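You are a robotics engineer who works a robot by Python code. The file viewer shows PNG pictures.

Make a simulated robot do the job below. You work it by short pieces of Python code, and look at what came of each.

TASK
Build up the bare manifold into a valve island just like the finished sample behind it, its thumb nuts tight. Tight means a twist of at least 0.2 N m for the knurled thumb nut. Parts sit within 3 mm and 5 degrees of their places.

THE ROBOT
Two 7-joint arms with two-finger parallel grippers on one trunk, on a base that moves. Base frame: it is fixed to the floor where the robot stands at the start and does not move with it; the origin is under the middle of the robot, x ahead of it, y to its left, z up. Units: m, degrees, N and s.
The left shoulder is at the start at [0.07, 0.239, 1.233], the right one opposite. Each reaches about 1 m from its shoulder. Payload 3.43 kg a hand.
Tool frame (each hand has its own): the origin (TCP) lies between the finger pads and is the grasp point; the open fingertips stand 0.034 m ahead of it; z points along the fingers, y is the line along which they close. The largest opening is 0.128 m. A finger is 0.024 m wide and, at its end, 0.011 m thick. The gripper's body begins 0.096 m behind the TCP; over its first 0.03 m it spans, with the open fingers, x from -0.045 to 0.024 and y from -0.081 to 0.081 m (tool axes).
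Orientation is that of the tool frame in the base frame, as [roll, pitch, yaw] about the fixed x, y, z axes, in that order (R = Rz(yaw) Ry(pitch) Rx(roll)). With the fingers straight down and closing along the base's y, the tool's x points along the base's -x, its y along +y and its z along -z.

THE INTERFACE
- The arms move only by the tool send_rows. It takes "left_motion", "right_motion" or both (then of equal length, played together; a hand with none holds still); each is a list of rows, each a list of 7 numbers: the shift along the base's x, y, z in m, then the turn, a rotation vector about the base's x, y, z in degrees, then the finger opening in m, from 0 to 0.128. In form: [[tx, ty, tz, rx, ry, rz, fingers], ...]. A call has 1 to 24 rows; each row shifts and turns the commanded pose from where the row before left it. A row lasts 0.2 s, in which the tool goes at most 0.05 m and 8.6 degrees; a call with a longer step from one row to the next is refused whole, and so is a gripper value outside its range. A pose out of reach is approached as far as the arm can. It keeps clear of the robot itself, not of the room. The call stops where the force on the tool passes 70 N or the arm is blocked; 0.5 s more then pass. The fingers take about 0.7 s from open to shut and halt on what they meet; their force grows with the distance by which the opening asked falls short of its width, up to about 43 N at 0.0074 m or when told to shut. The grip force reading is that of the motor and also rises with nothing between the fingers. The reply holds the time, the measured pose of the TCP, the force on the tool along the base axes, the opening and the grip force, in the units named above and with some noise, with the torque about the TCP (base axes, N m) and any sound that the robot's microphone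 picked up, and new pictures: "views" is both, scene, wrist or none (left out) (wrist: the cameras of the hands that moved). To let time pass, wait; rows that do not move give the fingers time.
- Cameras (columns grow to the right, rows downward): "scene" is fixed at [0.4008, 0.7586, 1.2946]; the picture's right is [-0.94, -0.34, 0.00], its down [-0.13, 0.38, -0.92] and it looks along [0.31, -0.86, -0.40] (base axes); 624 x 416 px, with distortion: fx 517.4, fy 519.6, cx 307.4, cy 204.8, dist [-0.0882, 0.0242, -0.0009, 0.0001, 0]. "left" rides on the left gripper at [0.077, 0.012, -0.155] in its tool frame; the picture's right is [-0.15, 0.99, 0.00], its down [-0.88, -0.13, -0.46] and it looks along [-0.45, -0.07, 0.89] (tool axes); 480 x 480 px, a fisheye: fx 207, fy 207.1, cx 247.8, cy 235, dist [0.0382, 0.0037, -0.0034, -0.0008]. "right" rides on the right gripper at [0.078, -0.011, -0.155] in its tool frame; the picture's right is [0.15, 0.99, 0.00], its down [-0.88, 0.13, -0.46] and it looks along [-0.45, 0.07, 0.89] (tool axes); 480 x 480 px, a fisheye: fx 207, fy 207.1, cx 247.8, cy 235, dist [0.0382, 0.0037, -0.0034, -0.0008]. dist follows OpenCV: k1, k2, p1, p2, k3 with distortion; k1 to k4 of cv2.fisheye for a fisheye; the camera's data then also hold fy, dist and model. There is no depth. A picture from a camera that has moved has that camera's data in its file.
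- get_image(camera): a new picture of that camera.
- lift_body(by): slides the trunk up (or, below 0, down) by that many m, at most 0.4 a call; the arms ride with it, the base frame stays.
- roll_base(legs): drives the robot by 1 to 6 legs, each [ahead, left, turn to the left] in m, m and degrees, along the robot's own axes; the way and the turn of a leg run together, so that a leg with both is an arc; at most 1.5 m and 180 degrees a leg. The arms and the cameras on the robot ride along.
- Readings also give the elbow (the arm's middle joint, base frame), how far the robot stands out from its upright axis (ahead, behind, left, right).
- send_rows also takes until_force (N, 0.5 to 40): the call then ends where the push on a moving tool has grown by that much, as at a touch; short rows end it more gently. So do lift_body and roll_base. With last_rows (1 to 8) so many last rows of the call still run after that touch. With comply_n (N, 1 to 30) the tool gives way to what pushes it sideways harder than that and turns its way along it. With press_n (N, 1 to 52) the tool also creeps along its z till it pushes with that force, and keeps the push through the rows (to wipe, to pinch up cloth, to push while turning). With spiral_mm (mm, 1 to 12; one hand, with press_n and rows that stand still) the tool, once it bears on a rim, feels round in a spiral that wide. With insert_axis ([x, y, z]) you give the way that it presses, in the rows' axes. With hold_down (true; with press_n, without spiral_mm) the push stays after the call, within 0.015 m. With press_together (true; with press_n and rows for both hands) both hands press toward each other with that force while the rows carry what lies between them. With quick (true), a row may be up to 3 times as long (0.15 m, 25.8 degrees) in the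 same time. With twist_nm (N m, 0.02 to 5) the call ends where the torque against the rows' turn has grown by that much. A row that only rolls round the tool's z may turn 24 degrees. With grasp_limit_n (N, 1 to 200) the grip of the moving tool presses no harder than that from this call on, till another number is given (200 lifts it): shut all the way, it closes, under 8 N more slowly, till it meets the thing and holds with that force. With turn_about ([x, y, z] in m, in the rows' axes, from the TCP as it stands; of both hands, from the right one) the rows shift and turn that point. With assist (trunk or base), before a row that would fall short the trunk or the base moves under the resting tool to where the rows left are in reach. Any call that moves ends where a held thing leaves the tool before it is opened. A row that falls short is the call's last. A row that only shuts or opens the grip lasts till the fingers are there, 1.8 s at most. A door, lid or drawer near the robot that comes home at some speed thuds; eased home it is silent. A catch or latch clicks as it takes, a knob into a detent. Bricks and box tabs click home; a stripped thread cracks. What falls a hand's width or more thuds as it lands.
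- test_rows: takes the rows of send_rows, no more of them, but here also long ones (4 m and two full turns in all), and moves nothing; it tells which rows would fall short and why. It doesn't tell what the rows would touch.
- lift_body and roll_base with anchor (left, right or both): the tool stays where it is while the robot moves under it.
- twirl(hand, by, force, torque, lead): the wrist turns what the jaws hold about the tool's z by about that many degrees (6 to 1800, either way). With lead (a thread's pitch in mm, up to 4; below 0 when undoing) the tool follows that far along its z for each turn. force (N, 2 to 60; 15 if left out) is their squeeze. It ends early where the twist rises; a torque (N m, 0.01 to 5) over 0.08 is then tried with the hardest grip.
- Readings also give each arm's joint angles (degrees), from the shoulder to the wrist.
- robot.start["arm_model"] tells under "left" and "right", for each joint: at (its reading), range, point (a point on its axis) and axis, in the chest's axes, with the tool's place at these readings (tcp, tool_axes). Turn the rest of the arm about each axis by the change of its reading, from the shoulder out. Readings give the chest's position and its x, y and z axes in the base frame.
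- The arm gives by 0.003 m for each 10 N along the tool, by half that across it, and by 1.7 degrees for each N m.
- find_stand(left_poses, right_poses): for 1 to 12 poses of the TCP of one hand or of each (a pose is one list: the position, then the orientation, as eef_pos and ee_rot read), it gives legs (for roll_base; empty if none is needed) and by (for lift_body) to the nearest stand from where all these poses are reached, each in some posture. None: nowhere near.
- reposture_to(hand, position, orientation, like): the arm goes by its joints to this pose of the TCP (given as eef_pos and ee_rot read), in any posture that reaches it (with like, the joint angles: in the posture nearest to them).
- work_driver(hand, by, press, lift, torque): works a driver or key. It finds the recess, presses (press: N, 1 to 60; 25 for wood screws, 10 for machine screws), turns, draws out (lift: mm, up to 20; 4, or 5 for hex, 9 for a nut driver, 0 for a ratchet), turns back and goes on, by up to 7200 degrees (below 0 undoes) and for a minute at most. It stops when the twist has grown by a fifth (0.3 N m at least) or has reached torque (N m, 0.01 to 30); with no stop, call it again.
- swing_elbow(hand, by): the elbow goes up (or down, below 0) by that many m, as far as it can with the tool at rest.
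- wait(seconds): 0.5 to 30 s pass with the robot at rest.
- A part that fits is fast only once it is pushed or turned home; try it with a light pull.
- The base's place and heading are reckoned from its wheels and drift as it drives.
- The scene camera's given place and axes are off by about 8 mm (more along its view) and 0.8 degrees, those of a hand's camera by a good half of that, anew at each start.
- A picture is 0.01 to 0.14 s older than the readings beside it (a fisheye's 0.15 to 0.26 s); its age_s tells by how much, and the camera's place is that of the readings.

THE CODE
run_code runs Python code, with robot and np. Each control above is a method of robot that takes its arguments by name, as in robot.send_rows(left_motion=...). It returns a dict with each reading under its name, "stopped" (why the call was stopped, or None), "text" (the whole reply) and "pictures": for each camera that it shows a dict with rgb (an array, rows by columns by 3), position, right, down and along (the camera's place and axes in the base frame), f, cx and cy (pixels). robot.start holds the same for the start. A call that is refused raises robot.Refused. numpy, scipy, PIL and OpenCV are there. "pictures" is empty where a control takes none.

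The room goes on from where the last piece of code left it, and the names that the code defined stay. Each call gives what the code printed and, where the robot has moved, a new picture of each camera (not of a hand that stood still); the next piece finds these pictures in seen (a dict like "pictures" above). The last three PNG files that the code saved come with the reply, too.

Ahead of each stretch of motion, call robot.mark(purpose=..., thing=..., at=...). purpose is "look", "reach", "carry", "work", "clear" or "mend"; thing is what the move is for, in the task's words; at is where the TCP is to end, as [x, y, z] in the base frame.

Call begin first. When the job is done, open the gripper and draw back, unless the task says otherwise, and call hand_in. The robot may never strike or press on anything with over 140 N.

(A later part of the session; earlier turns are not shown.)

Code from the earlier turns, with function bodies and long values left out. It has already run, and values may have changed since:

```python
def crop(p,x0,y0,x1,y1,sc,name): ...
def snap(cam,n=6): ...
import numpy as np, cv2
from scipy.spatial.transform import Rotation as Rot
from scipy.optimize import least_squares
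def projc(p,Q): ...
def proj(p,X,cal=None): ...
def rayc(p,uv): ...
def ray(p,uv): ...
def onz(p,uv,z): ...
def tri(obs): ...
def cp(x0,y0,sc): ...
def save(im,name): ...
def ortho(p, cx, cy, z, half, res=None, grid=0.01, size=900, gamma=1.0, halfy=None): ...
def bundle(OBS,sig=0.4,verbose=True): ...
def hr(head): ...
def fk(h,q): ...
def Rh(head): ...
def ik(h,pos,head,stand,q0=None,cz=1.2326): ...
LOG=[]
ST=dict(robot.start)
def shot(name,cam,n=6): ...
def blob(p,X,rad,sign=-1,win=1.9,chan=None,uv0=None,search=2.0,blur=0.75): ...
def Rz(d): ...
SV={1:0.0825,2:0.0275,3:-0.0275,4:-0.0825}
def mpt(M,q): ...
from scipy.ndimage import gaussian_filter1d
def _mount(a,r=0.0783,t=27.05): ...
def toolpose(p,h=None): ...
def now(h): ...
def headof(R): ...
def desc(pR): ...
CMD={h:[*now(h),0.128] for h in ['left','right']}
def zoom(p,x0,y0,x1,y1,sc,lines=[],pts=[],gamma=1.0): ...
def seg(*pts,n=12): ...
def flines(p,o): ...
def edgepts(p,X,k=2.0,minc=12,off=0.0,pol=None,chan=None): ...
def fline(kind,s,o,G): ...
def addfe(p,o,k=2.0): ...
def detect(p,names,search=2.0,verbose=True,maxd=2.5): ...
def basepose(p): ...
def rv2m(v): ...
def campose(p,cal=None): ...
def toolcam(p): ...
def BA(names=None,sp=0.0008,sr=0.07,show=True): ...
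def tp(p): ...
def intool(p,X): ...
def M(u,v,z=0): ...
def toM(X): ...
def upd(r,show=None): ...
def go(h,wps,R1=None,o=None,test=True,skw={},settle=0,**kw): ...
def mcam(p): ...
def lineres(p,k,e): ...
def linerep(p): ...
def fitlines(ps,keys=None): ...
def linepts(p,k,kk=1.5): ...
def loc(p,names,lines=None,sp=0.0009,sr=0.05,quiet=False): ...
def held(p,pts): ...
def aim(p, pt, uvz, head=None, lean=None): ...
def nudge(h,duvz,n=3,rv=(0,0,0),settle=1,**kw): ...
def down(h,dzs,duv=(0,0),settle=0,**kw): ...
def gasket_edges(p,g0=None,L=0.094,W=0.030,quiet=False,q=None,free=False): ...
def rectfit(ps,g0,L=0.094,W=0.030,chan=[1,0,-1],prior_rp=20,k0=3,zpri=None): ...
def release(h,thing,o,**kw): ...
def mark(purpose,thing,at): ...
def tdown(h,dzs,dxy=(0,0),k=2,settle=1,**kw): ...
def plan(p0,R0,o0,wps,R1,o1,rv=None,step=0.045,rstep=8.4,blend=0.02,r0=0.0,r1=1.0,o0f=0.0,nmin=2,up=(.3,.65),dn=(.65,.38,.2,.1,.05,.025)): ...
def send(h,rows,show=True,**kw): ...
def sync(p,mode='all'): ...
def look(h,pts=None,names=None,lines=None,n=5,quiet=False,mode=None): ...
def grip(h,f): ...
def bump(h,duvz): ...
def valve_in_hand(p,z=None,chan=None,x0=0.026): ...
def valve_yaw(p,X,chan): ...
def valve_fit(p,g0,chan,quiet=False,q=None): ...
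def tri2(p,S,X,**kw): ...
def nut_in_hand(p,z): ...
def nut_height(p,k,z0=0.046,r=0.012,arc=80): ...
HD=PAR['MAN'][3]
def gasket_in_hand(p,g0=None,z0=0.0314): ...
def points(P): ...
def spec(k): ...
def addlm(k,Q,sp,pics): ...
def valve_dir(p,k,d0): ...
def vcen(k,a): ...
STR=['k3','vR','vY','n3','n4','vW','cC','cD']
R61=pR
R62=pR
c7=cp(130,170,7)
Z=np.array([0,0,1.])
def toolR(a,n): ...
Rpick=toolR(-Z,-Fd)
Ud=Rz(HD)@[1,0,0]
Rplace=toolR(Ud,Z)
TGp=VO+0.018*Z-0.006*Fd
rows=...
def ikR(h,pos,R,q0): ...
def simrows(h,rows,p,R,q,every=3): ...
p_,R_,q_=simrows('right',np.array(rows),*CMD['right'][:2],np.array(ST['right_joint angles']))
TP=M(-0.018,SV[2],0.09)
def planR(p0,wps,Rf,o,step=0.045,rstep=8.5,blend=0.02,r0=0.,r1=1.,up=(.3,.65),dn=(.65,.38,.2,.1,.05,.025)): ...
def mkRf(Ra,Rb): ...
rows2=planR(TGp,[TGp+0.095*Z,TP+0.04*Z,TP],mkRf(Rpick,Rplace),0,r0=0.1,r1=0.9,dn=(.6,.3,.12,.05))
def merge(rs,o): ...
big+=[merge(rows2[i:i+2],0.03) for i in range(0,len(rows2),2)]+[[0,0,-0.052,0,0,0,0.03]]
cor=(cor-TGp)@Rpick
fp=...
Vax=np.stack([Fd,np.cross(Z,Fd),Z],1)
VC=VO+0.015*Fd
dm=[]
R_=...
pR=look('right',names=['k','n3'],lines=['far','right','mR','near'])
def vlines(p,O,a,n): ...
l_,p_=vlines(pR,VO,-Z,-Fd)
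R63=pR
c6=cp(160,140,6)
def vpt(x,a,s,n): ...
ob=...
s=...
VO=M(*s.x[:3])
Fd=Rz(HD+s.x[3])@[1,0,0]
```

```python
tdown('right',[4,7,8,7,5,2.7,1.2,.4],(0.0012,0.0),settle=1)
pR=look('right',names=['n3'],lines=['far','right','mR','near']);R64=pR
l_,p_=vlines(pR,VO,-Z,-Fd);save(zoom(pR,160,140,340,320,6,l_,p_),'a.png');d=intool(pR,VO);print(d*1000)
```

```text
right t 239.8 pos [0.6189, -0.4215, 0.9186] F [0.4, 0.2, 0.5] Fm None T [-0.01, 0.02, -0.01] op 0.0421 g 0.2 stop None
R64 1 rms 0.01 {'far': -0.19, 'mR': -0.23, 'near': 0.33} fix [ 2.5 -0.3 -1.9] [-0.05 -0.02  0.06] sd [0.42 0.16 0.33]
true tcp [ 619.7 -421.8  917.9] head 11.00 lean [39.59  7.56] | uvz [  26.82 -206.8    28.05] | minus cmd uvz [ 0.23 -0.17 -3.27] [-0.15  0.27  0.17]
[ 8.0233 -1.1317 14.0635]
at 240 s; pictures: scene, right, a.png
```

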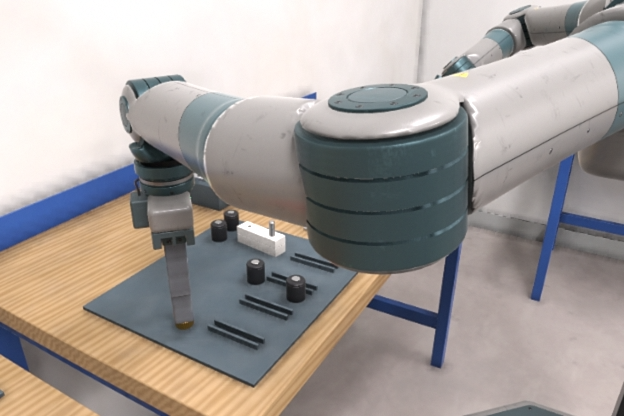

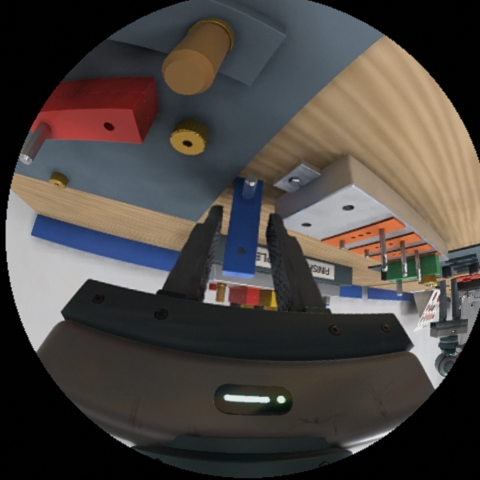

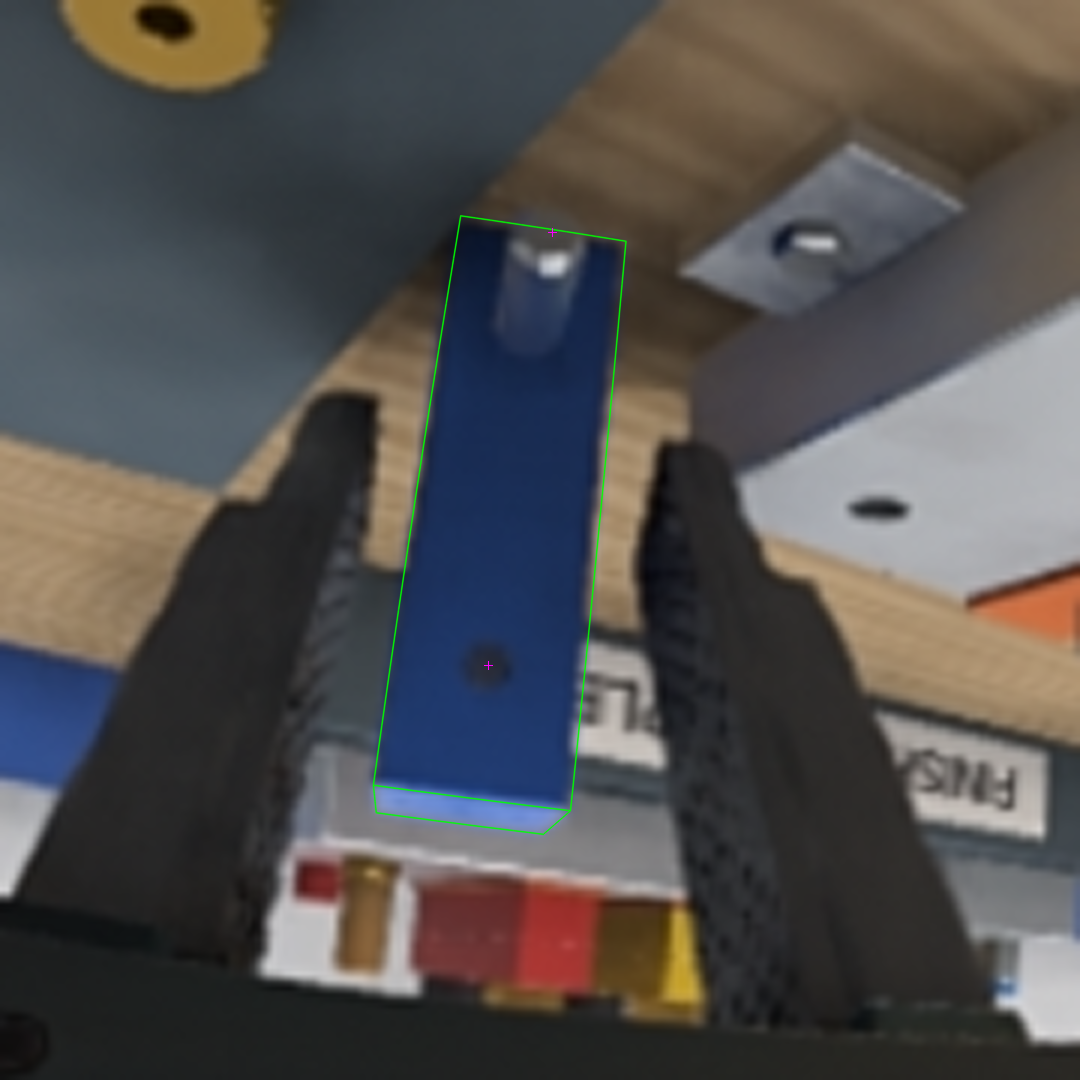

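```python
d=-0.0012*Fd+CMD['right'][1]@[0,-0.0007,0]
send('right',[list(d)+[0,0,0,0.034],[0]*6+[0.0]],grasp_limit_n=200)
pR=look('right',names=['n3'],lines=['far','right','mR','near']);R65=pR
a_,R_=tp(pR);At,Nt=R_.T@(-Z),R_.T@(-Fd);print(At,Nt)
def tilted_fit(p,O0,pitch0,sp=0.3,dprior=None):
    q=toolcam(p);x=np.r_[O0,pitch0,0.]
    def fr(x):
        t=np.radians(x[3]);a=np.array([np.sin(t),0,np.cos(t)]);n=np.array([np.cos(t),0,-np.sin(t)]);a=Rot.from_rotvec(n*np.radians(x[4])).apply(a);return a,np.cross(n,a),n
    def P(x,c): a,s,n=fr(x);c=np.asarray(c,float);return x[:3]+c[...,:1]*a+c[...,1:2]*s+c[...,2:]*n
    S=[([-.04,s*.013,0],[.04,s*.013,0]) for s in(-1,1)]+[([.044,s*.008,0],[.044,s*.012,0]) for s in(-1,1)]+[([-.044,-.01,-.03],[-.044,.01,-.03]),([-.0437,-.01,-.0003],[-.0437,.01,-.0003])]
    for it in range(2):
        E=[rayc(p,edgepts(q,P(x,np.linspace(a,b,30 if i<2 else 10)),3 if it==0 else 1.5,minc=6)[0]) for i,(a,b) in enumerate(S)];c,R=campose(q)
        bh=blob(q,P(x,[-.026,0,0]),rad=.0036,chan=[-.5,0,1],search=3)
        def f(x):
            out=[[(x[3]-pitch0)/sp],(proj(q,P(x,[-.026,0,0]))-bh['uv'])/.12]
            if dprior is not None: out.append([((x[:3]-O0)@fr(x)[2])/dprior])
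            for (a,b),e in zip(S,E):
                A,B=P(x,[a,b]);nn=np.cross(A-c,B-c);r=e@R.T@nn/np.linalg.norm(nn)*207/.25;out.append(r/(1+r*r)**.3*np.sqrt(1.5/max(1,len(e))))
            return np.concatenate(out)
        s=least_squares(f,x,x_scale=[.001]*3+[1]*2);x=s.x
    print('origin',np.round(x[:3]*1000,2),np.round(x[3:],2),'hole px',np.round(bh['uv'],2),[len(e) for e in E]);return x,P(x,[[-.026,0,-.03],[.026,0,-.03]]),fr(x)
O0=intool(pR,VO);print(O0*1000);O0[1]=0;pit=np.degrees(np.arctan2(At[0],At[2]))
xv,VP,FRv=tilted_fit(pR,O0,pit)
l_,p_=vlines(toolcam(pR),xv[:3],FRv[0],FRv[2]);save(zoom(pR,190,155,310,295,8,l_,p_,gamma=.8),'a.png')
```

```text
right t 240.5 pos [0.6183, -0.4244, 0.9198] F [0.8, 1.1, -0.1] Fm None T [0.01, -0.03, 0.0] op 0.0255 g 43.1 stop None
R65 1 rms 0.02 {'far': -0.01, 'mR': -1.17, 'near': 0.22} fix [-0.2  1.  -0.6] [-0.03  0.01  0.03] sd [0.39 0.17 0.37]
true tcp [ 617.7 -421.9  919.7] head 10.87 lean [39.59  7.59] | uvz [  24.87 -207.22   29.85] | minus cmd uvz [-0.86  0.51 -1.47] [-0.06  0.28  0.12]
[0.7036 0.0002 0.7106] [ 0.7106 -0.0072 -0.7036]
[ 7.8851 -1.4701 16.7262]
origin [ 7.45 -0.02 15.58] [44.64  0.25] hole px [242.44 250.27] [29, 27, 10, 10, 10, 10]
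at 241 s; pictures: scene, right, a.png
```

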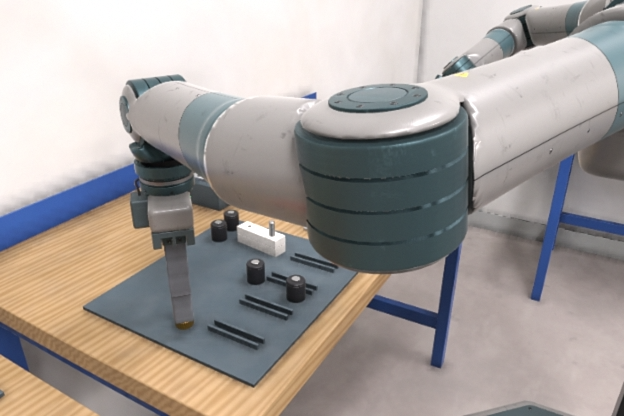

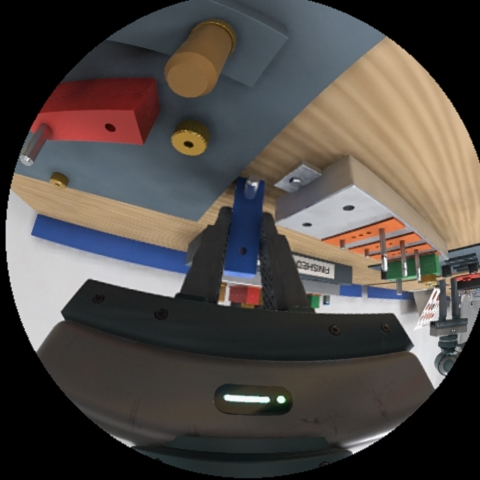

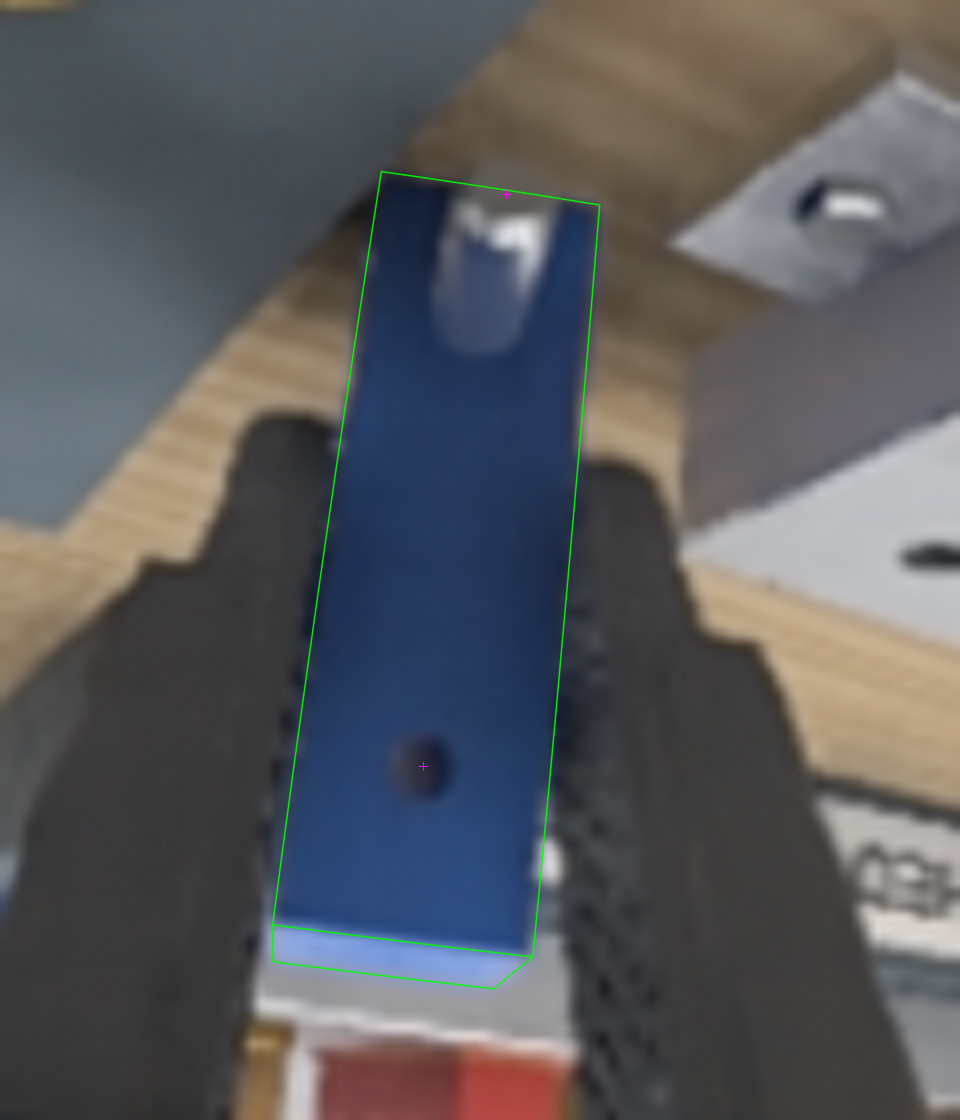

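```python
a_,s_,n_=FRv;Rplace=np.stack([Ud,np.cross(Z,Ud),Z],1)@np.stack([a_,s_,n_],0)
bump('right',[0,0,-1.0]);CMD['right'][1]=tp(R65)[1]
TP=M(-0.026,SV[2],0.055)-Rplace@VP[0];p0=CMD['right'][0];print(toM(TP))
rows2=planR(p0,[p0+0.102*Z,TP+0.04*Z,TP],mkRf(CMD['right'][1],Rplace),0,r0=0.1,r1=0.9,dn=(.6,.3,.12,.05));print(len(rows2))
print(robot.test_rows(right_motion=[[float(x) for x in merge(rows2[i:i+2],0)] for i in range(0,len(rows2),2)])['text'])
mark('mend','blue valve',TP-0.052*Z)
r=send('right',rows2)
assert not r['stopped']
pR=look('right',VP,names=STR);print(ST['right_joint angles'],ST['right_elbow'])
xv2,VP2,FR2=tilted_fit(pR,xv[:3],xv[3]);print(held(pR,VP2)*1000)
l_,p_=vlines(toolcam(pR),xv2[:3],FR2[0],FR2[2]);save(zoom(pR,190,155,310,295,8,l_,p_),'a.png')
```

```text
[-0.0163  0.0276  0.0906]
29
every row is in reach
right t 245.9 pos [0.6204, -0.1996, 1.0195] F [1.3, 0.4, -1.0] Fm None T [-0.02, 0.08, 0.01] op 0.0255 g 43.0 stop None
right t 247.5 pos [0.6203, -0.1837, 0.9802] F [0.1, -1.0, -2.0] Fm None T [0.02, 0.07, -0.01] op 0.0255 g 43.6 stop None
R66 4 rms 0.07 {'far': 0.12, 'near': -0.06, 'left': 0.01, 'right': 0.13, 'mL': -0.13, 'mR': 0.02, 'mLn': 0.02, 'mRn': -0.18} fix [ 0.4 -0.4 -0.5] [ 0.07 -0.04 -0.06] sd [0.22 0.26 0.13]
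held [[-25.42, 26.92, 55.85], [26.58, 27.11, 55.61]]
true tcp [ 620.5 -184.2  981.3] head 169.50 lean [39.91 -7.39] | uvz [-15.57  27.    91.44] | minus cmd uvz [ 0.75 -0.55  0.8 ] [0.05 0.26 0.21]
[93.9, 6.8, -108.8, 130.2, -136.0, 100.4, 126.0] [0.5526, -0.4615, 1.2482]
origin [-7273391.19 -1926206.21 11966954.03] [    44.64 -66834.32] hole px [202.14 245.38] [0, 0, 0, 0, 0, 0]
[[  3344113.0637   1924101.924  -13599028.1861]
 [  3344082.7688   1924144.1875 -13599028.0466]]
at 248 s; pictures: scene, right, a.png
```

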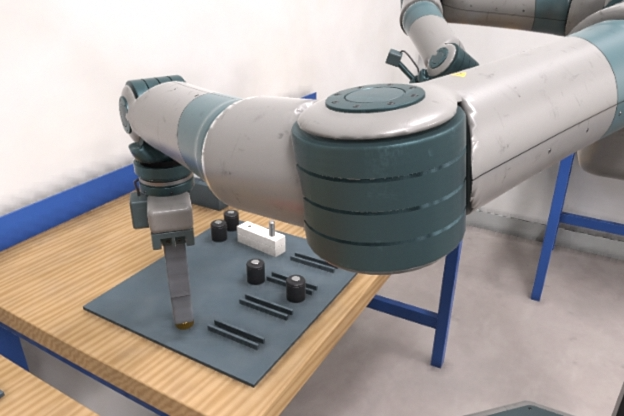

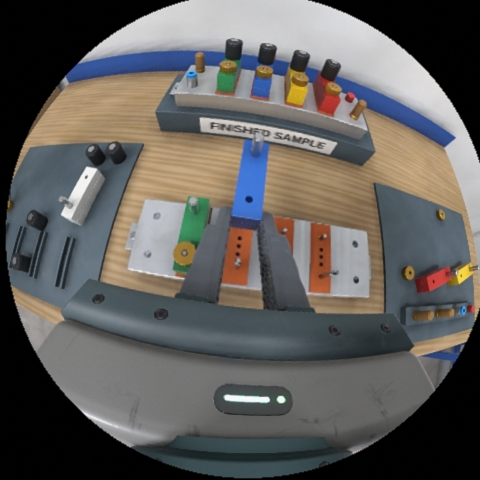

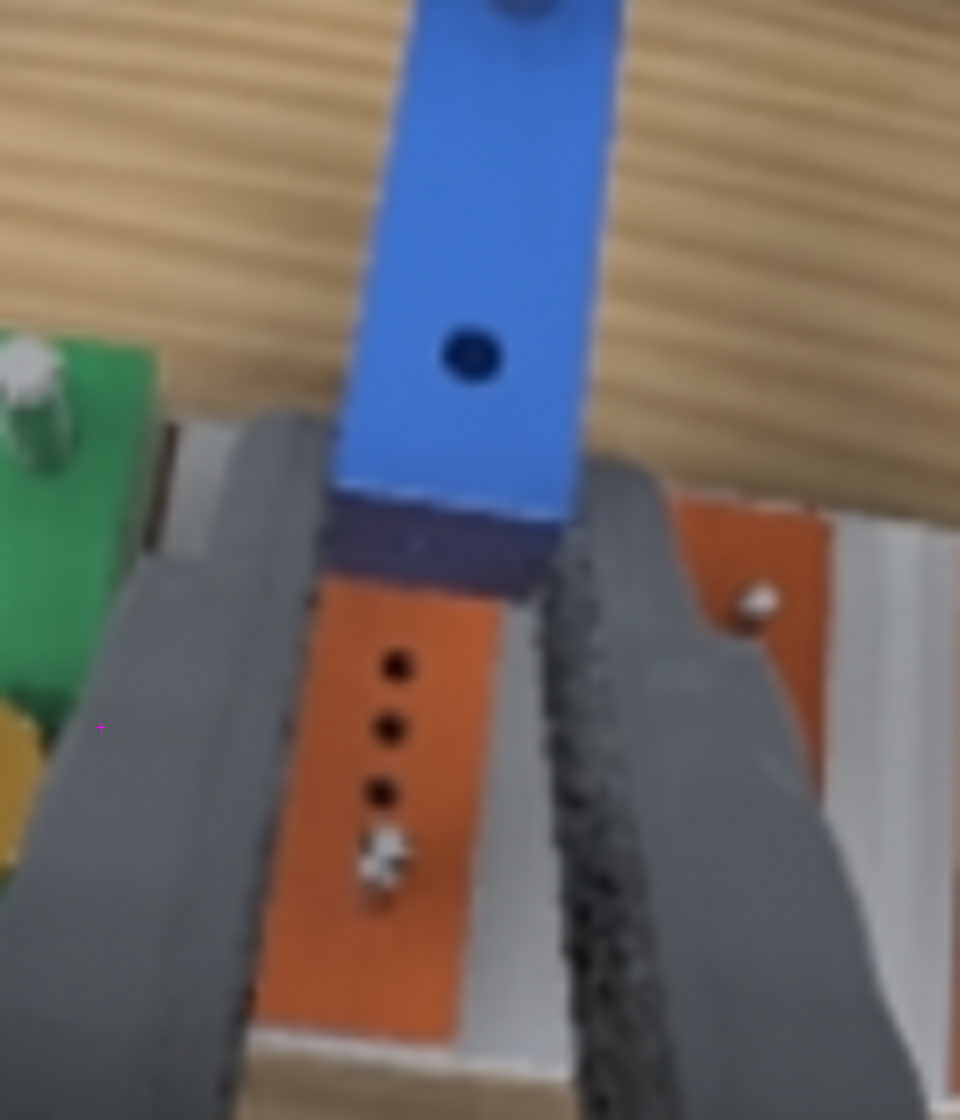

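```python
R66=pR
O1=xv[:3]+0.040*FRv[0]
q=toolcam(R66);c_,d_=ray(q,cp(190,155,8)(472,354));t_=((xv[:3]-c_)@FRv[2])/(d_@FRv[2]);O1=c_+t_*d_+0.026*FRv[0];print(O1)
xv2,VP2,FR2=tilted_fit(R66,O1,xv[3],sp=3);xv2,VP2,FR2=tilted_fit(R66,xv2[:3],xv[3],sp=3);print(held(pR,VP2)*1000,'slip a,s,n',np.array(FRv)@(xv2[:3]-xv[:3])*1000)
l_,p_=vlines(toolcam(pR),xv2[:3],FR2[0],FR2[2]);save(np.hstack([zoom(pR,215,120,290,240,9,l_,p_),zoom(pR,215,120,290,240,9)]),'a.png')
crop(R66,150,25,390,170,6,'b.png')
print(LOG[-2]['text'][-300:])
```

```text
[ 0.0408 -0.0001  0.0493]
origin [42.58  0.2  44.95] [47.75 -0.73] hole px [248.57 199.  ] [30, 30, 0, 3, 10, 10]
origin [42.84 -0.06 44.27] [47.99 -0.22] hole px [248.57 199.  ] [30, 30, 10, 10, 10, 10]
[[21.6776 27.141  59.1797]
 [73.6017 26.8995 61.9788]] slip a,s,n [45.2826 -0.1554  5.0135]
bout the tool's z of: [70.0, -200.0]
trunk travel left (down, up): [-0.709, 0.231]
robot x, y, heading: [0.105, -0.1142, -10.6]
stands out: [0.609, 0.299, 0.713, 0.368]
chest position: [0.1124, -0.1127, 1.2297]
chest axes: [[0.9825, -0.1865, -0.0037], [0.1865, 0.9825, -0.0019], [0.004, 0.0011, 1.0]]
at 248 s; pictures: a.png, b.png
```

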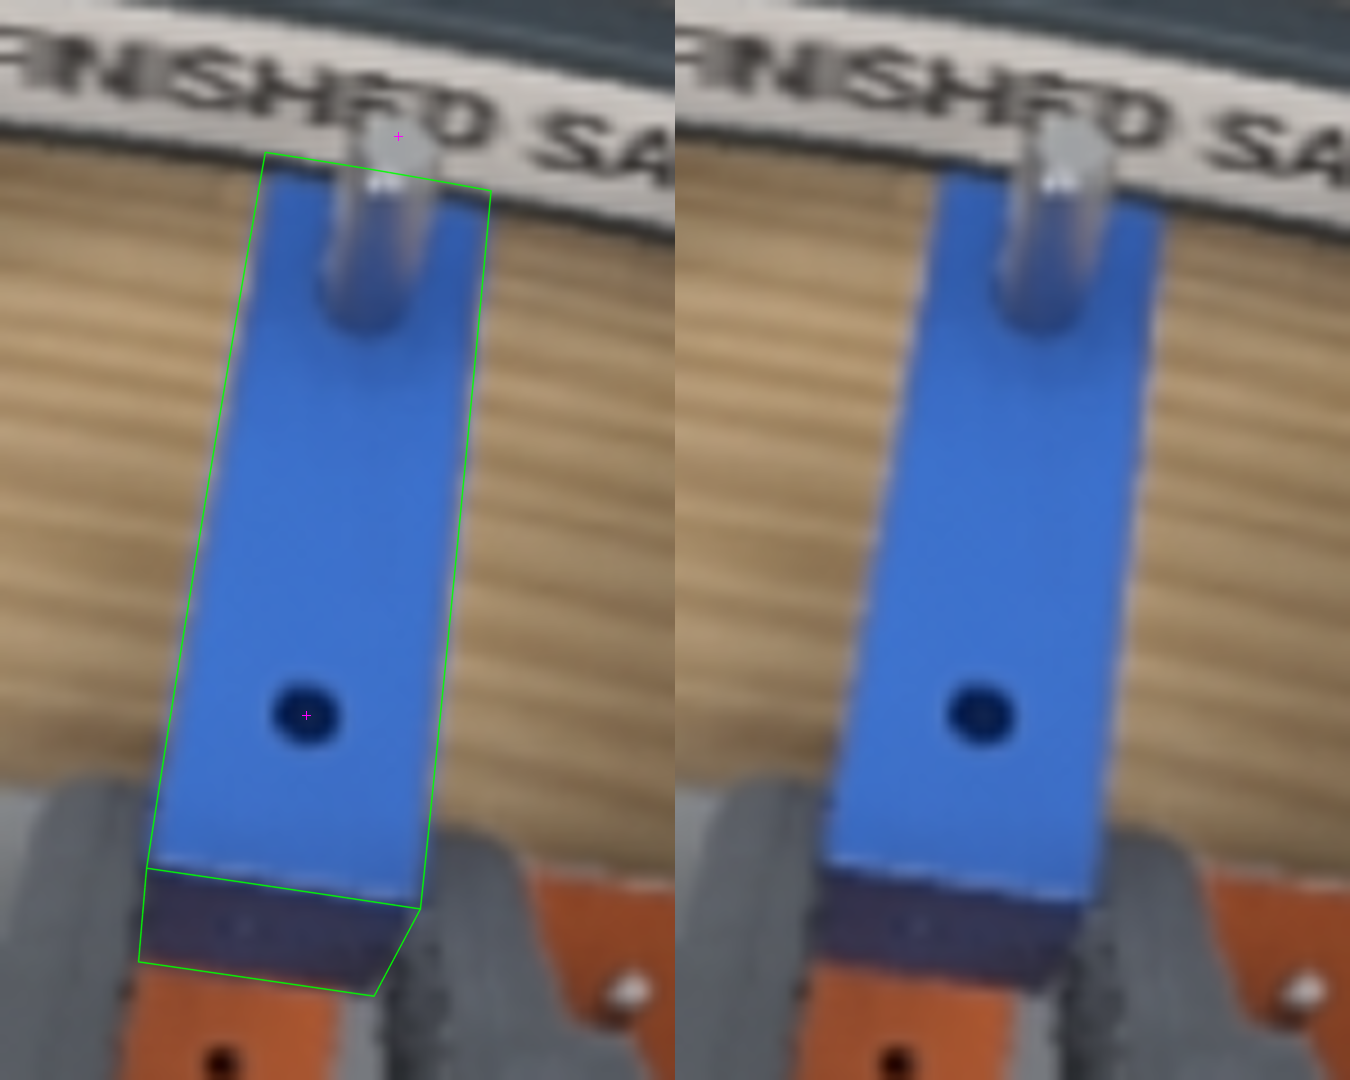

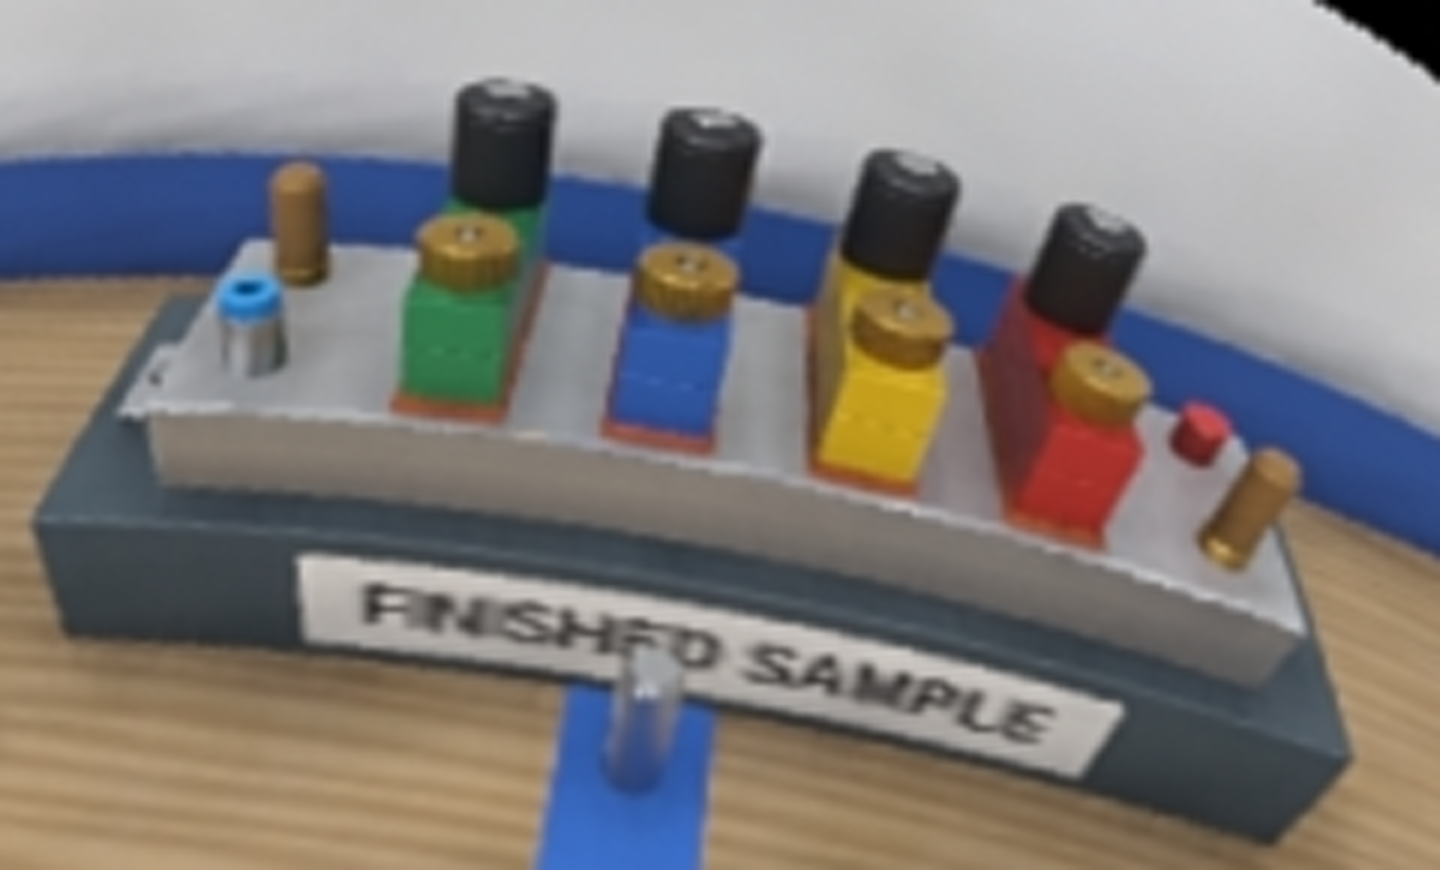

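```python
def tilted_fit(p,O0,pitch0,sp=0.3,p00=None,show=True):
    q=toolcam(p);x=np.r_[O0,pitch0 if p00 is None else p00,0.,0.]
    def fr(x):
        t=np.radians(x[3]);a=np.array([np.sin(t),0,np.cos(t)]);n=np.array([np.cos(t),0,-np.sin(t)]);a=Rot.from_rotvec(n*np.radians(x[4])).apply(a);return a,np.cross(n,a),n
    def P(x,c): a,s,n=fr(x);c=np.asarray(c,float);return x[:3]+c[...,:1]*a+c[...,1:2]*s+c[...,2:]*n
    def SS(b): return [([-.04,s*(.013+b),0],[.04,s*(.013+b),0]) for s in(-1,1)]+[([.044+b,s*.008,0],[.044+b,s*.0115,0]) for s in(-1,1)]+[([-.044-b,-.008,-.03],[-.044-b,.01,-.03])]
    for it in range(2):
        E=[rayc(p,edgepts(q,P(x,np.linspace(a,b,30 if i<2 else 10)),4 if it==0 else 1.5,minc=6,chan=[-1,0,1])[0]) for i,(a,b) in enumerate(SS(0))];c,R=campose(q)
        bh=blob(q,P(x,[-.026,0,0]),rad=.0036,chan=[-.5,0,1],search=3)
        def f(x):
            out=[[(x[3]-pitch0)/sp,x[5]/.0002],(proj(q,P(x,[-.026,0,0]))-bh['uv'])/.1]
            for (a,b),e in zip(SS(x[5]),E):
                A,B=P(x,[a,b]);nn=np.cross(A-c,B-c);r=e@R.T@nn/np.linalg.norm(nn)*207/.25;out.append(r/(1+r*r)**.3*np.sqrt(2/max(1,len(e))))
            return np.concatenate(out)
        s=least_squares(f,x,x_scale=[.001]*3+[1]*2+[.001]);x=s.x
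    sd=np.sqrt(np.diag(np.linalg.inv(s.jac.T@s.jac)))
    print('origin',np.round(x[:3]*1000,2),np.round(x[3:5],2),'bias %.2f'%(x[5]*1000),'sd',np.round(sd[:3]*1000,2),np.round(sd[3],2),'hole px',np.round(bh['uv'],2),[len(e) for e in E]);return x[:5],P(x,[[-.026,0,-.03],[.026,0,-.03]]),fr(x)
tilted_fit(R65,xv[:3],xv[3],sp=5)
for sp_ in (0.1,5):
    xv2,VP2,FR2=tilted_fit(R66,O1,xv[3],sp=sp_);print(held(R66,VP2)*1000,'slip a,s,n',np.array(FRv)@(xv2[:3]-xv[:3])*1000)
l_,p_=vlines(toolcam(pR),xv2[:3],FR2[0],FR2[2]);save(zoom(pR,215,120,290,240,9,l_,p_),'a.png')
pl=shot('Lx','left');save(cv2.resize(pl['rgb'],None,fx=2,fy=2),'b.png')
```

```text
origin [ 7.17  0.05 16.08] [44.49  0.18] bias -0.01 sd [0.39 0.11 0.69] 0.33 hole px [242.44 250.27] [30, 30, 10, 10, 10]
origin [42.61  0.02 42.81] [44.67 -0.72] bias -0.24 sd [0.21 0.12 0.78] 0.1 hole px [248.57 199.  ] [30, 30, 10, 10, 5]
[[18.7046 27.2881 61.5117]
 [70.6996 26.5976 61.3043]] slip a,s,n [44.0753 -0.2298  5.8801]
origin [41.46  0.26 47.83] [46.54 -0.57] bias -0.02 sd [0.27 0.12 0.98] 0.32 hole px [248.57 199.  ] [30, 30, 10, 10, 10]
[[22.447  26.9747 56.3192]
 [74.4225 26.4138 57.812 ]] slip a,s,n [46.8459 -0.4878  1.5381]
at 248 s; pictures: a.png, b.png
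```

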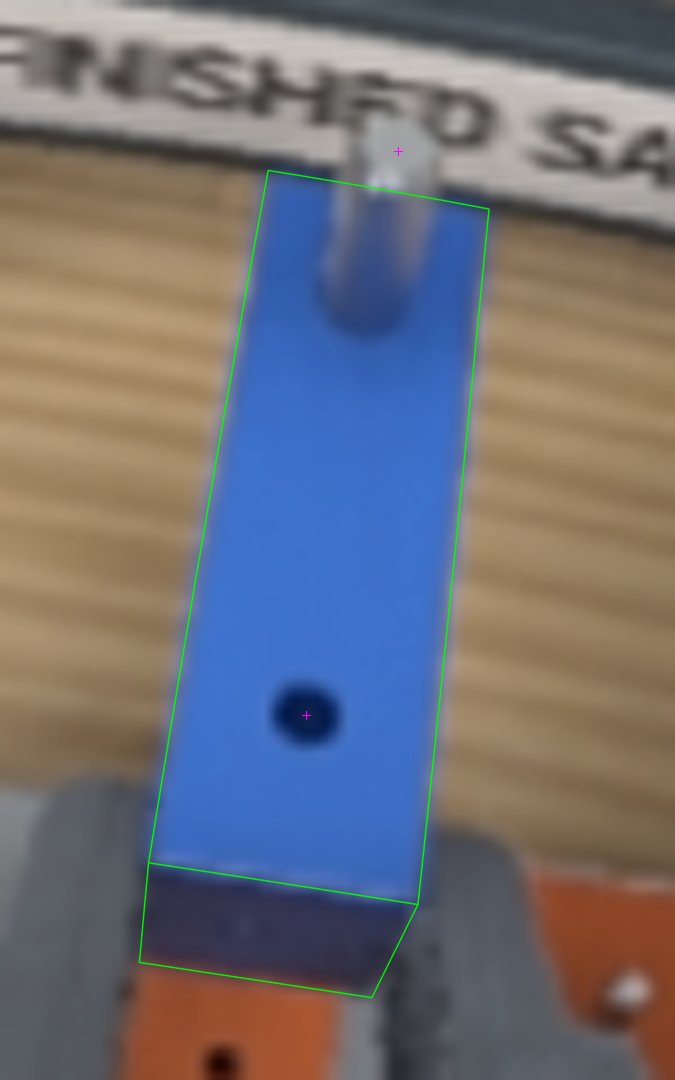

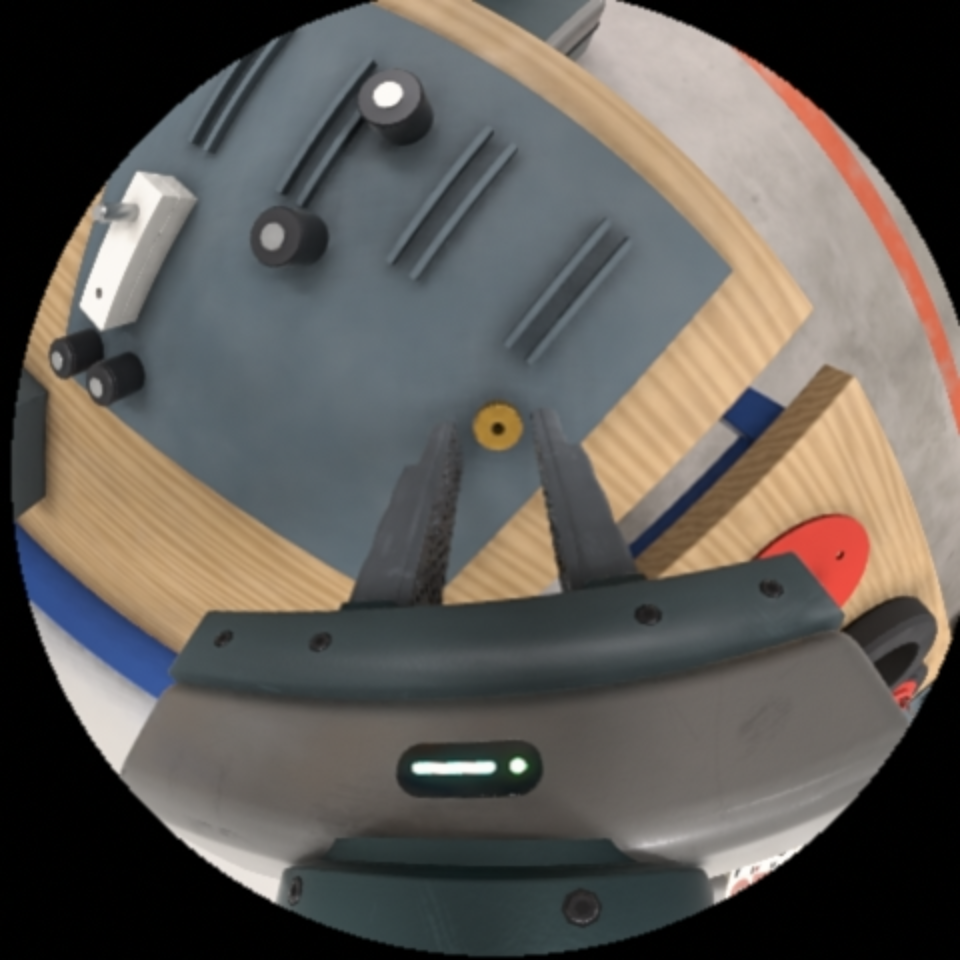

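```python
mark('look','blue valve',CMD['left'][0])
r=upd(robot.swing_elbow(hand='left',by=0.125),'left');print(ST['left_elbow'],ST['left_joint angles'])
pR=look('right',names=STR+['k2']);xv2,VP2,FR2=tilted_fit(pR,xv2[:3],xv2[3],sp=5);print(held(pR,VP2)*1000)
S=shot('S9','scene');a,R=tp(pR)
l_,p_=vlines(S,a+R@xv2[:3],R@FR2[0],R@FR2[2]);save(zoom(S,295,125,395,205,12,l_,p_),'a.png')
```

```text
left t 249.9 pos [0.7409, 0.2905, 0.9224] F [0.0, -0.4, -0.3] Fm None T [-0.03, 0.0, -0.01] op 0.0354 g 0.1 stop None
[0.471, 0.4488, 1.3016] [119.7, 65.5, -142.0, 99.3, -81.2, 63.9, -107.9]
R67 6 rms 0.11 {'far': 0.05, 'near': -0.11, 'left': 0.25, 'right': 0.14, 'mL': 0.0, 'mR': 0.05, 'mLn': -0.07, 'mRn': -0.02} fix [ 0.  -1.3 -0.5] [ 0.14 -0.06 -0.  ] sd [0.2  0.17 0.13]
true tcp [ 619.6 -184.8  981. ] head 169.49 lean [39.93 -7.3 ] | uvz [-16.3   26.31  91.15] | minus cmd uvz [ 0.02 -1.24  0.51] [0.12 0.23 0.27]
origin [41.35  0.28 48.21] [46.54 -0.63] bias 0.00 sd [0.27 0.12 0.98] 0.32 hole px [248.53 198.99] [30, 30, 10, 10, 10]
[[21.9112 26.3798 55.6834]
 [73.8867 25.821  57.1796]]
at 250 s; pictures: scene, a.png
```

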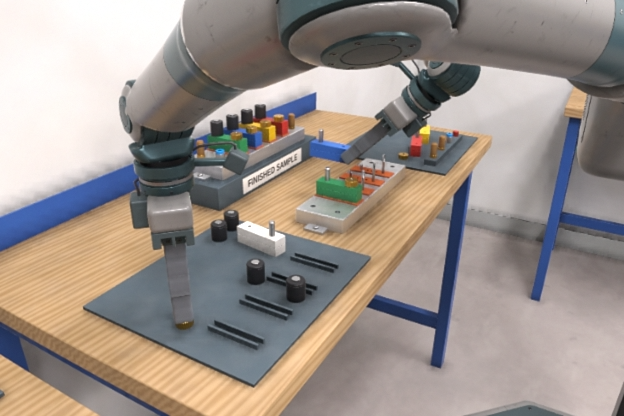

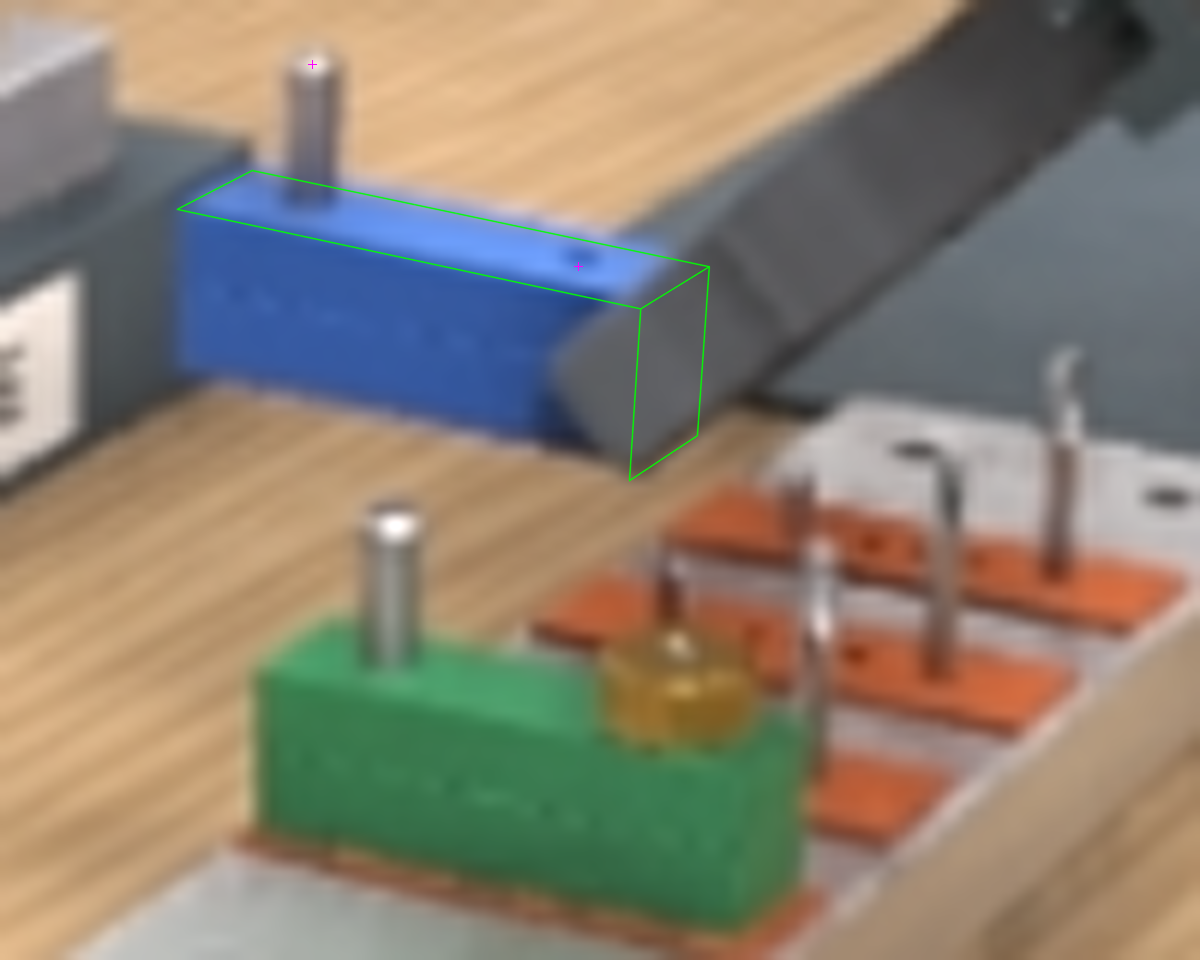

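```python
R67=pR;S9=S
Y=tri2(R67,S9,a+R@(xv2[:3]-.026*FR2[0])+[0,0,.001],rad=.0033,chan=[.3,.4,.3])
def edge_in_plane(S,v,u0,u1,z0,z1,chan,pol=None):
    q=mcam(S);e,_=edgepts(q,np.linspace([u0,v,z0],[u1,v,z1],40),2,minc=5,chan=chan);c,d=ray(q,e);E=c+d*((v-c[1])/d[:,1])[:,None]
    k=np.polyfit(E[:,0],E[:,2],1);m=abs(np.polyval(k,E[:,0])-E[:,2])<.0008;k=np.polyfit(E[m,0],E[m,2],1)
    print('n',m.sum(),'slope %.2f'%np.degrees(k[0]),'z',np.round(np.polyval(k,[u0,u1])*1000,2))
edge_in_plane(S9,0.0392,0.025,0.085,0.057,0.058,[-1,0,1]);edge_in_plane(S9,0.0132,0.025,0.07,0.087,0.088,[-1,0,1]);edge_in_plane(S9,0.0392,0.015,0.088,0.087,0.088,[.3,.4,.3])
print('green');edge_in_plane(S9,0.0953,-0.04,0.04,0.033,0.033,[.3,.4,.3]);edge_in_plane(S9,0.0953,-0.04,0.04,0.003,0.003,[-1,1,0])
```

```text
tri uvz [20.21 26.44 87.32] in tool [23.06 -0.12 28.57] res [-0.   -0.03  0.07  0.04] amp 91 71
n 40 slope 0.82 z [58.08 58.93]
n 40 slope 1.07 z [87.39 88.23]
n 36 slope 1.26 z [86.78 88.38]
green
n 27 slope -0.39 z [33.27 32.72]
n 40 slope 0.08 z [4.89 5.  ]
at 250 s; pictures: none, as the robot has not moved
```

```python
def tframe(pit,yaw):
    t=np.radians(pit);a=np.array([np.sin(t),0,np.cos(t)]);n=np.array([np.cos(t),0,-np.sin(t)]);a=Rot.from_rotvec(n*np.radians(yaw)).apply(a);return a,np.cross(n,a),n
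FRv=tframe(46.1,-0.45);Ht=np.array([0.02306,-0.0001,0.02857]);VP=np.array([Ht-.03*FRv[2],Ht-.03*FRv[2]+.052*FRv[0]]);print(held(R67,VP)*1000)
Rplace=np.stack([Ud,np.cross(Z,Ud),Z],1)@np.stack(FRv,0)
sync(R67,'all');bump('right',[0.2,0.3,0])
TP=M(-0.026,SV[2],0.0505)-Rplace@VP[0];p0=CMD['right'][0]
mark('mend','blue valve',TP-0.047*Z)
r=go('right',[TP+0.006*Z,TP],Rplace,step=0.011,blend=0.006,r1=0.7,up=(.3,.65),dn=(.6,.35,.2,.1),settle=1)
pR=look('right',VP,names=STR);xv2,VP2,FR2=tilted_fit(pR,xv2[:3],xv2[3],sp=5);print(held(pR,VP2)*1000,ST['right_joint angles'])
S=shot('S10','scene');a,R=tp(pR);Y=tri2(pR,S,a+R@Ht,rad=.0033,chan=[.3,.4,.3])
edge_in_plane(S,0.0403,-0.02,0.04,0.0505,0.0505,[-1,0,1]);edge_in_plane(S,0.0403,-0.03,0.04,0.0805,0.0805,[.3,.4,.3])
save(zoom(S,305,135,405,215,12),'a.png');crop(pR,170,120,330,280,6,'b.png')
```

```text
[[20.8472 26.4656 57.3284]
 [72.8341 26.073  58.4262]]
true tcp [ 619.6 -184.8  981. ] head 169.49 lean [39.93 -7.3 ] | uvz [-16.3   26.31  91.15] | minus cmd uvz [ 0.02 -1.24  0.51] [0.12 0.23 0.27]
right t 252.0 pos [0.5731, -0.1743, 0.9754] F [-0.4, 0.3, -0.5] Fm None T [0.04, 0.1, 0.0] op 0.0255 g 42.7 stop None
R68 7 rms 0.09 {'far': 0.02, 'near': 0.15, 'left': 0.34, 'right': 0.12, 'mL': -0.05, 'mR': 0.03, 'mLn': 0.03, 'mRn': 0.04, 'tab': -0.19} fix [ 0.6 -0.8  1.3] [ 0.12 -0.08  0.03] sd [0.2  0.17 0.14]
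held [[-26.22, 27.74, 51.64], [25.78, 27.46, 51.67]]
true tcp [ 574.2 -175.1  976.1] head 169.73 lean [39.11 -7.15] | uvz [-62.67  27.58  86.21] | minus cmd uvz [-0.24  0.47  1.12] [-0.05 -0.03 -0.31]
origin [41.15  0.28 48.66] [46.29 -0.62] bias -0.02 sd [0.28 0.12 1.04] 0.34 hole px [248.51 199.  ] [30, 30, 10, 10, 10]
[[-25.1479  27.6419  49.6261]
 [ 26.8498  27.2001  49.837 ]] [98.2, 1.0, -113.2, 135.3, -131.3, 100.6, 137.5]
tri uvz [-26.21  27.75  81.32] in tool [22.86 -0.09 28.82] res [ 0.01  0.09 -0.18 -0.11] amp 91 81
n 40 slope -0.10 z [51.82 51.72]
n 40 slope 0.16 z [80.54 80.74]
at 252 s; pictures: scene, right, a.png, b.png
```

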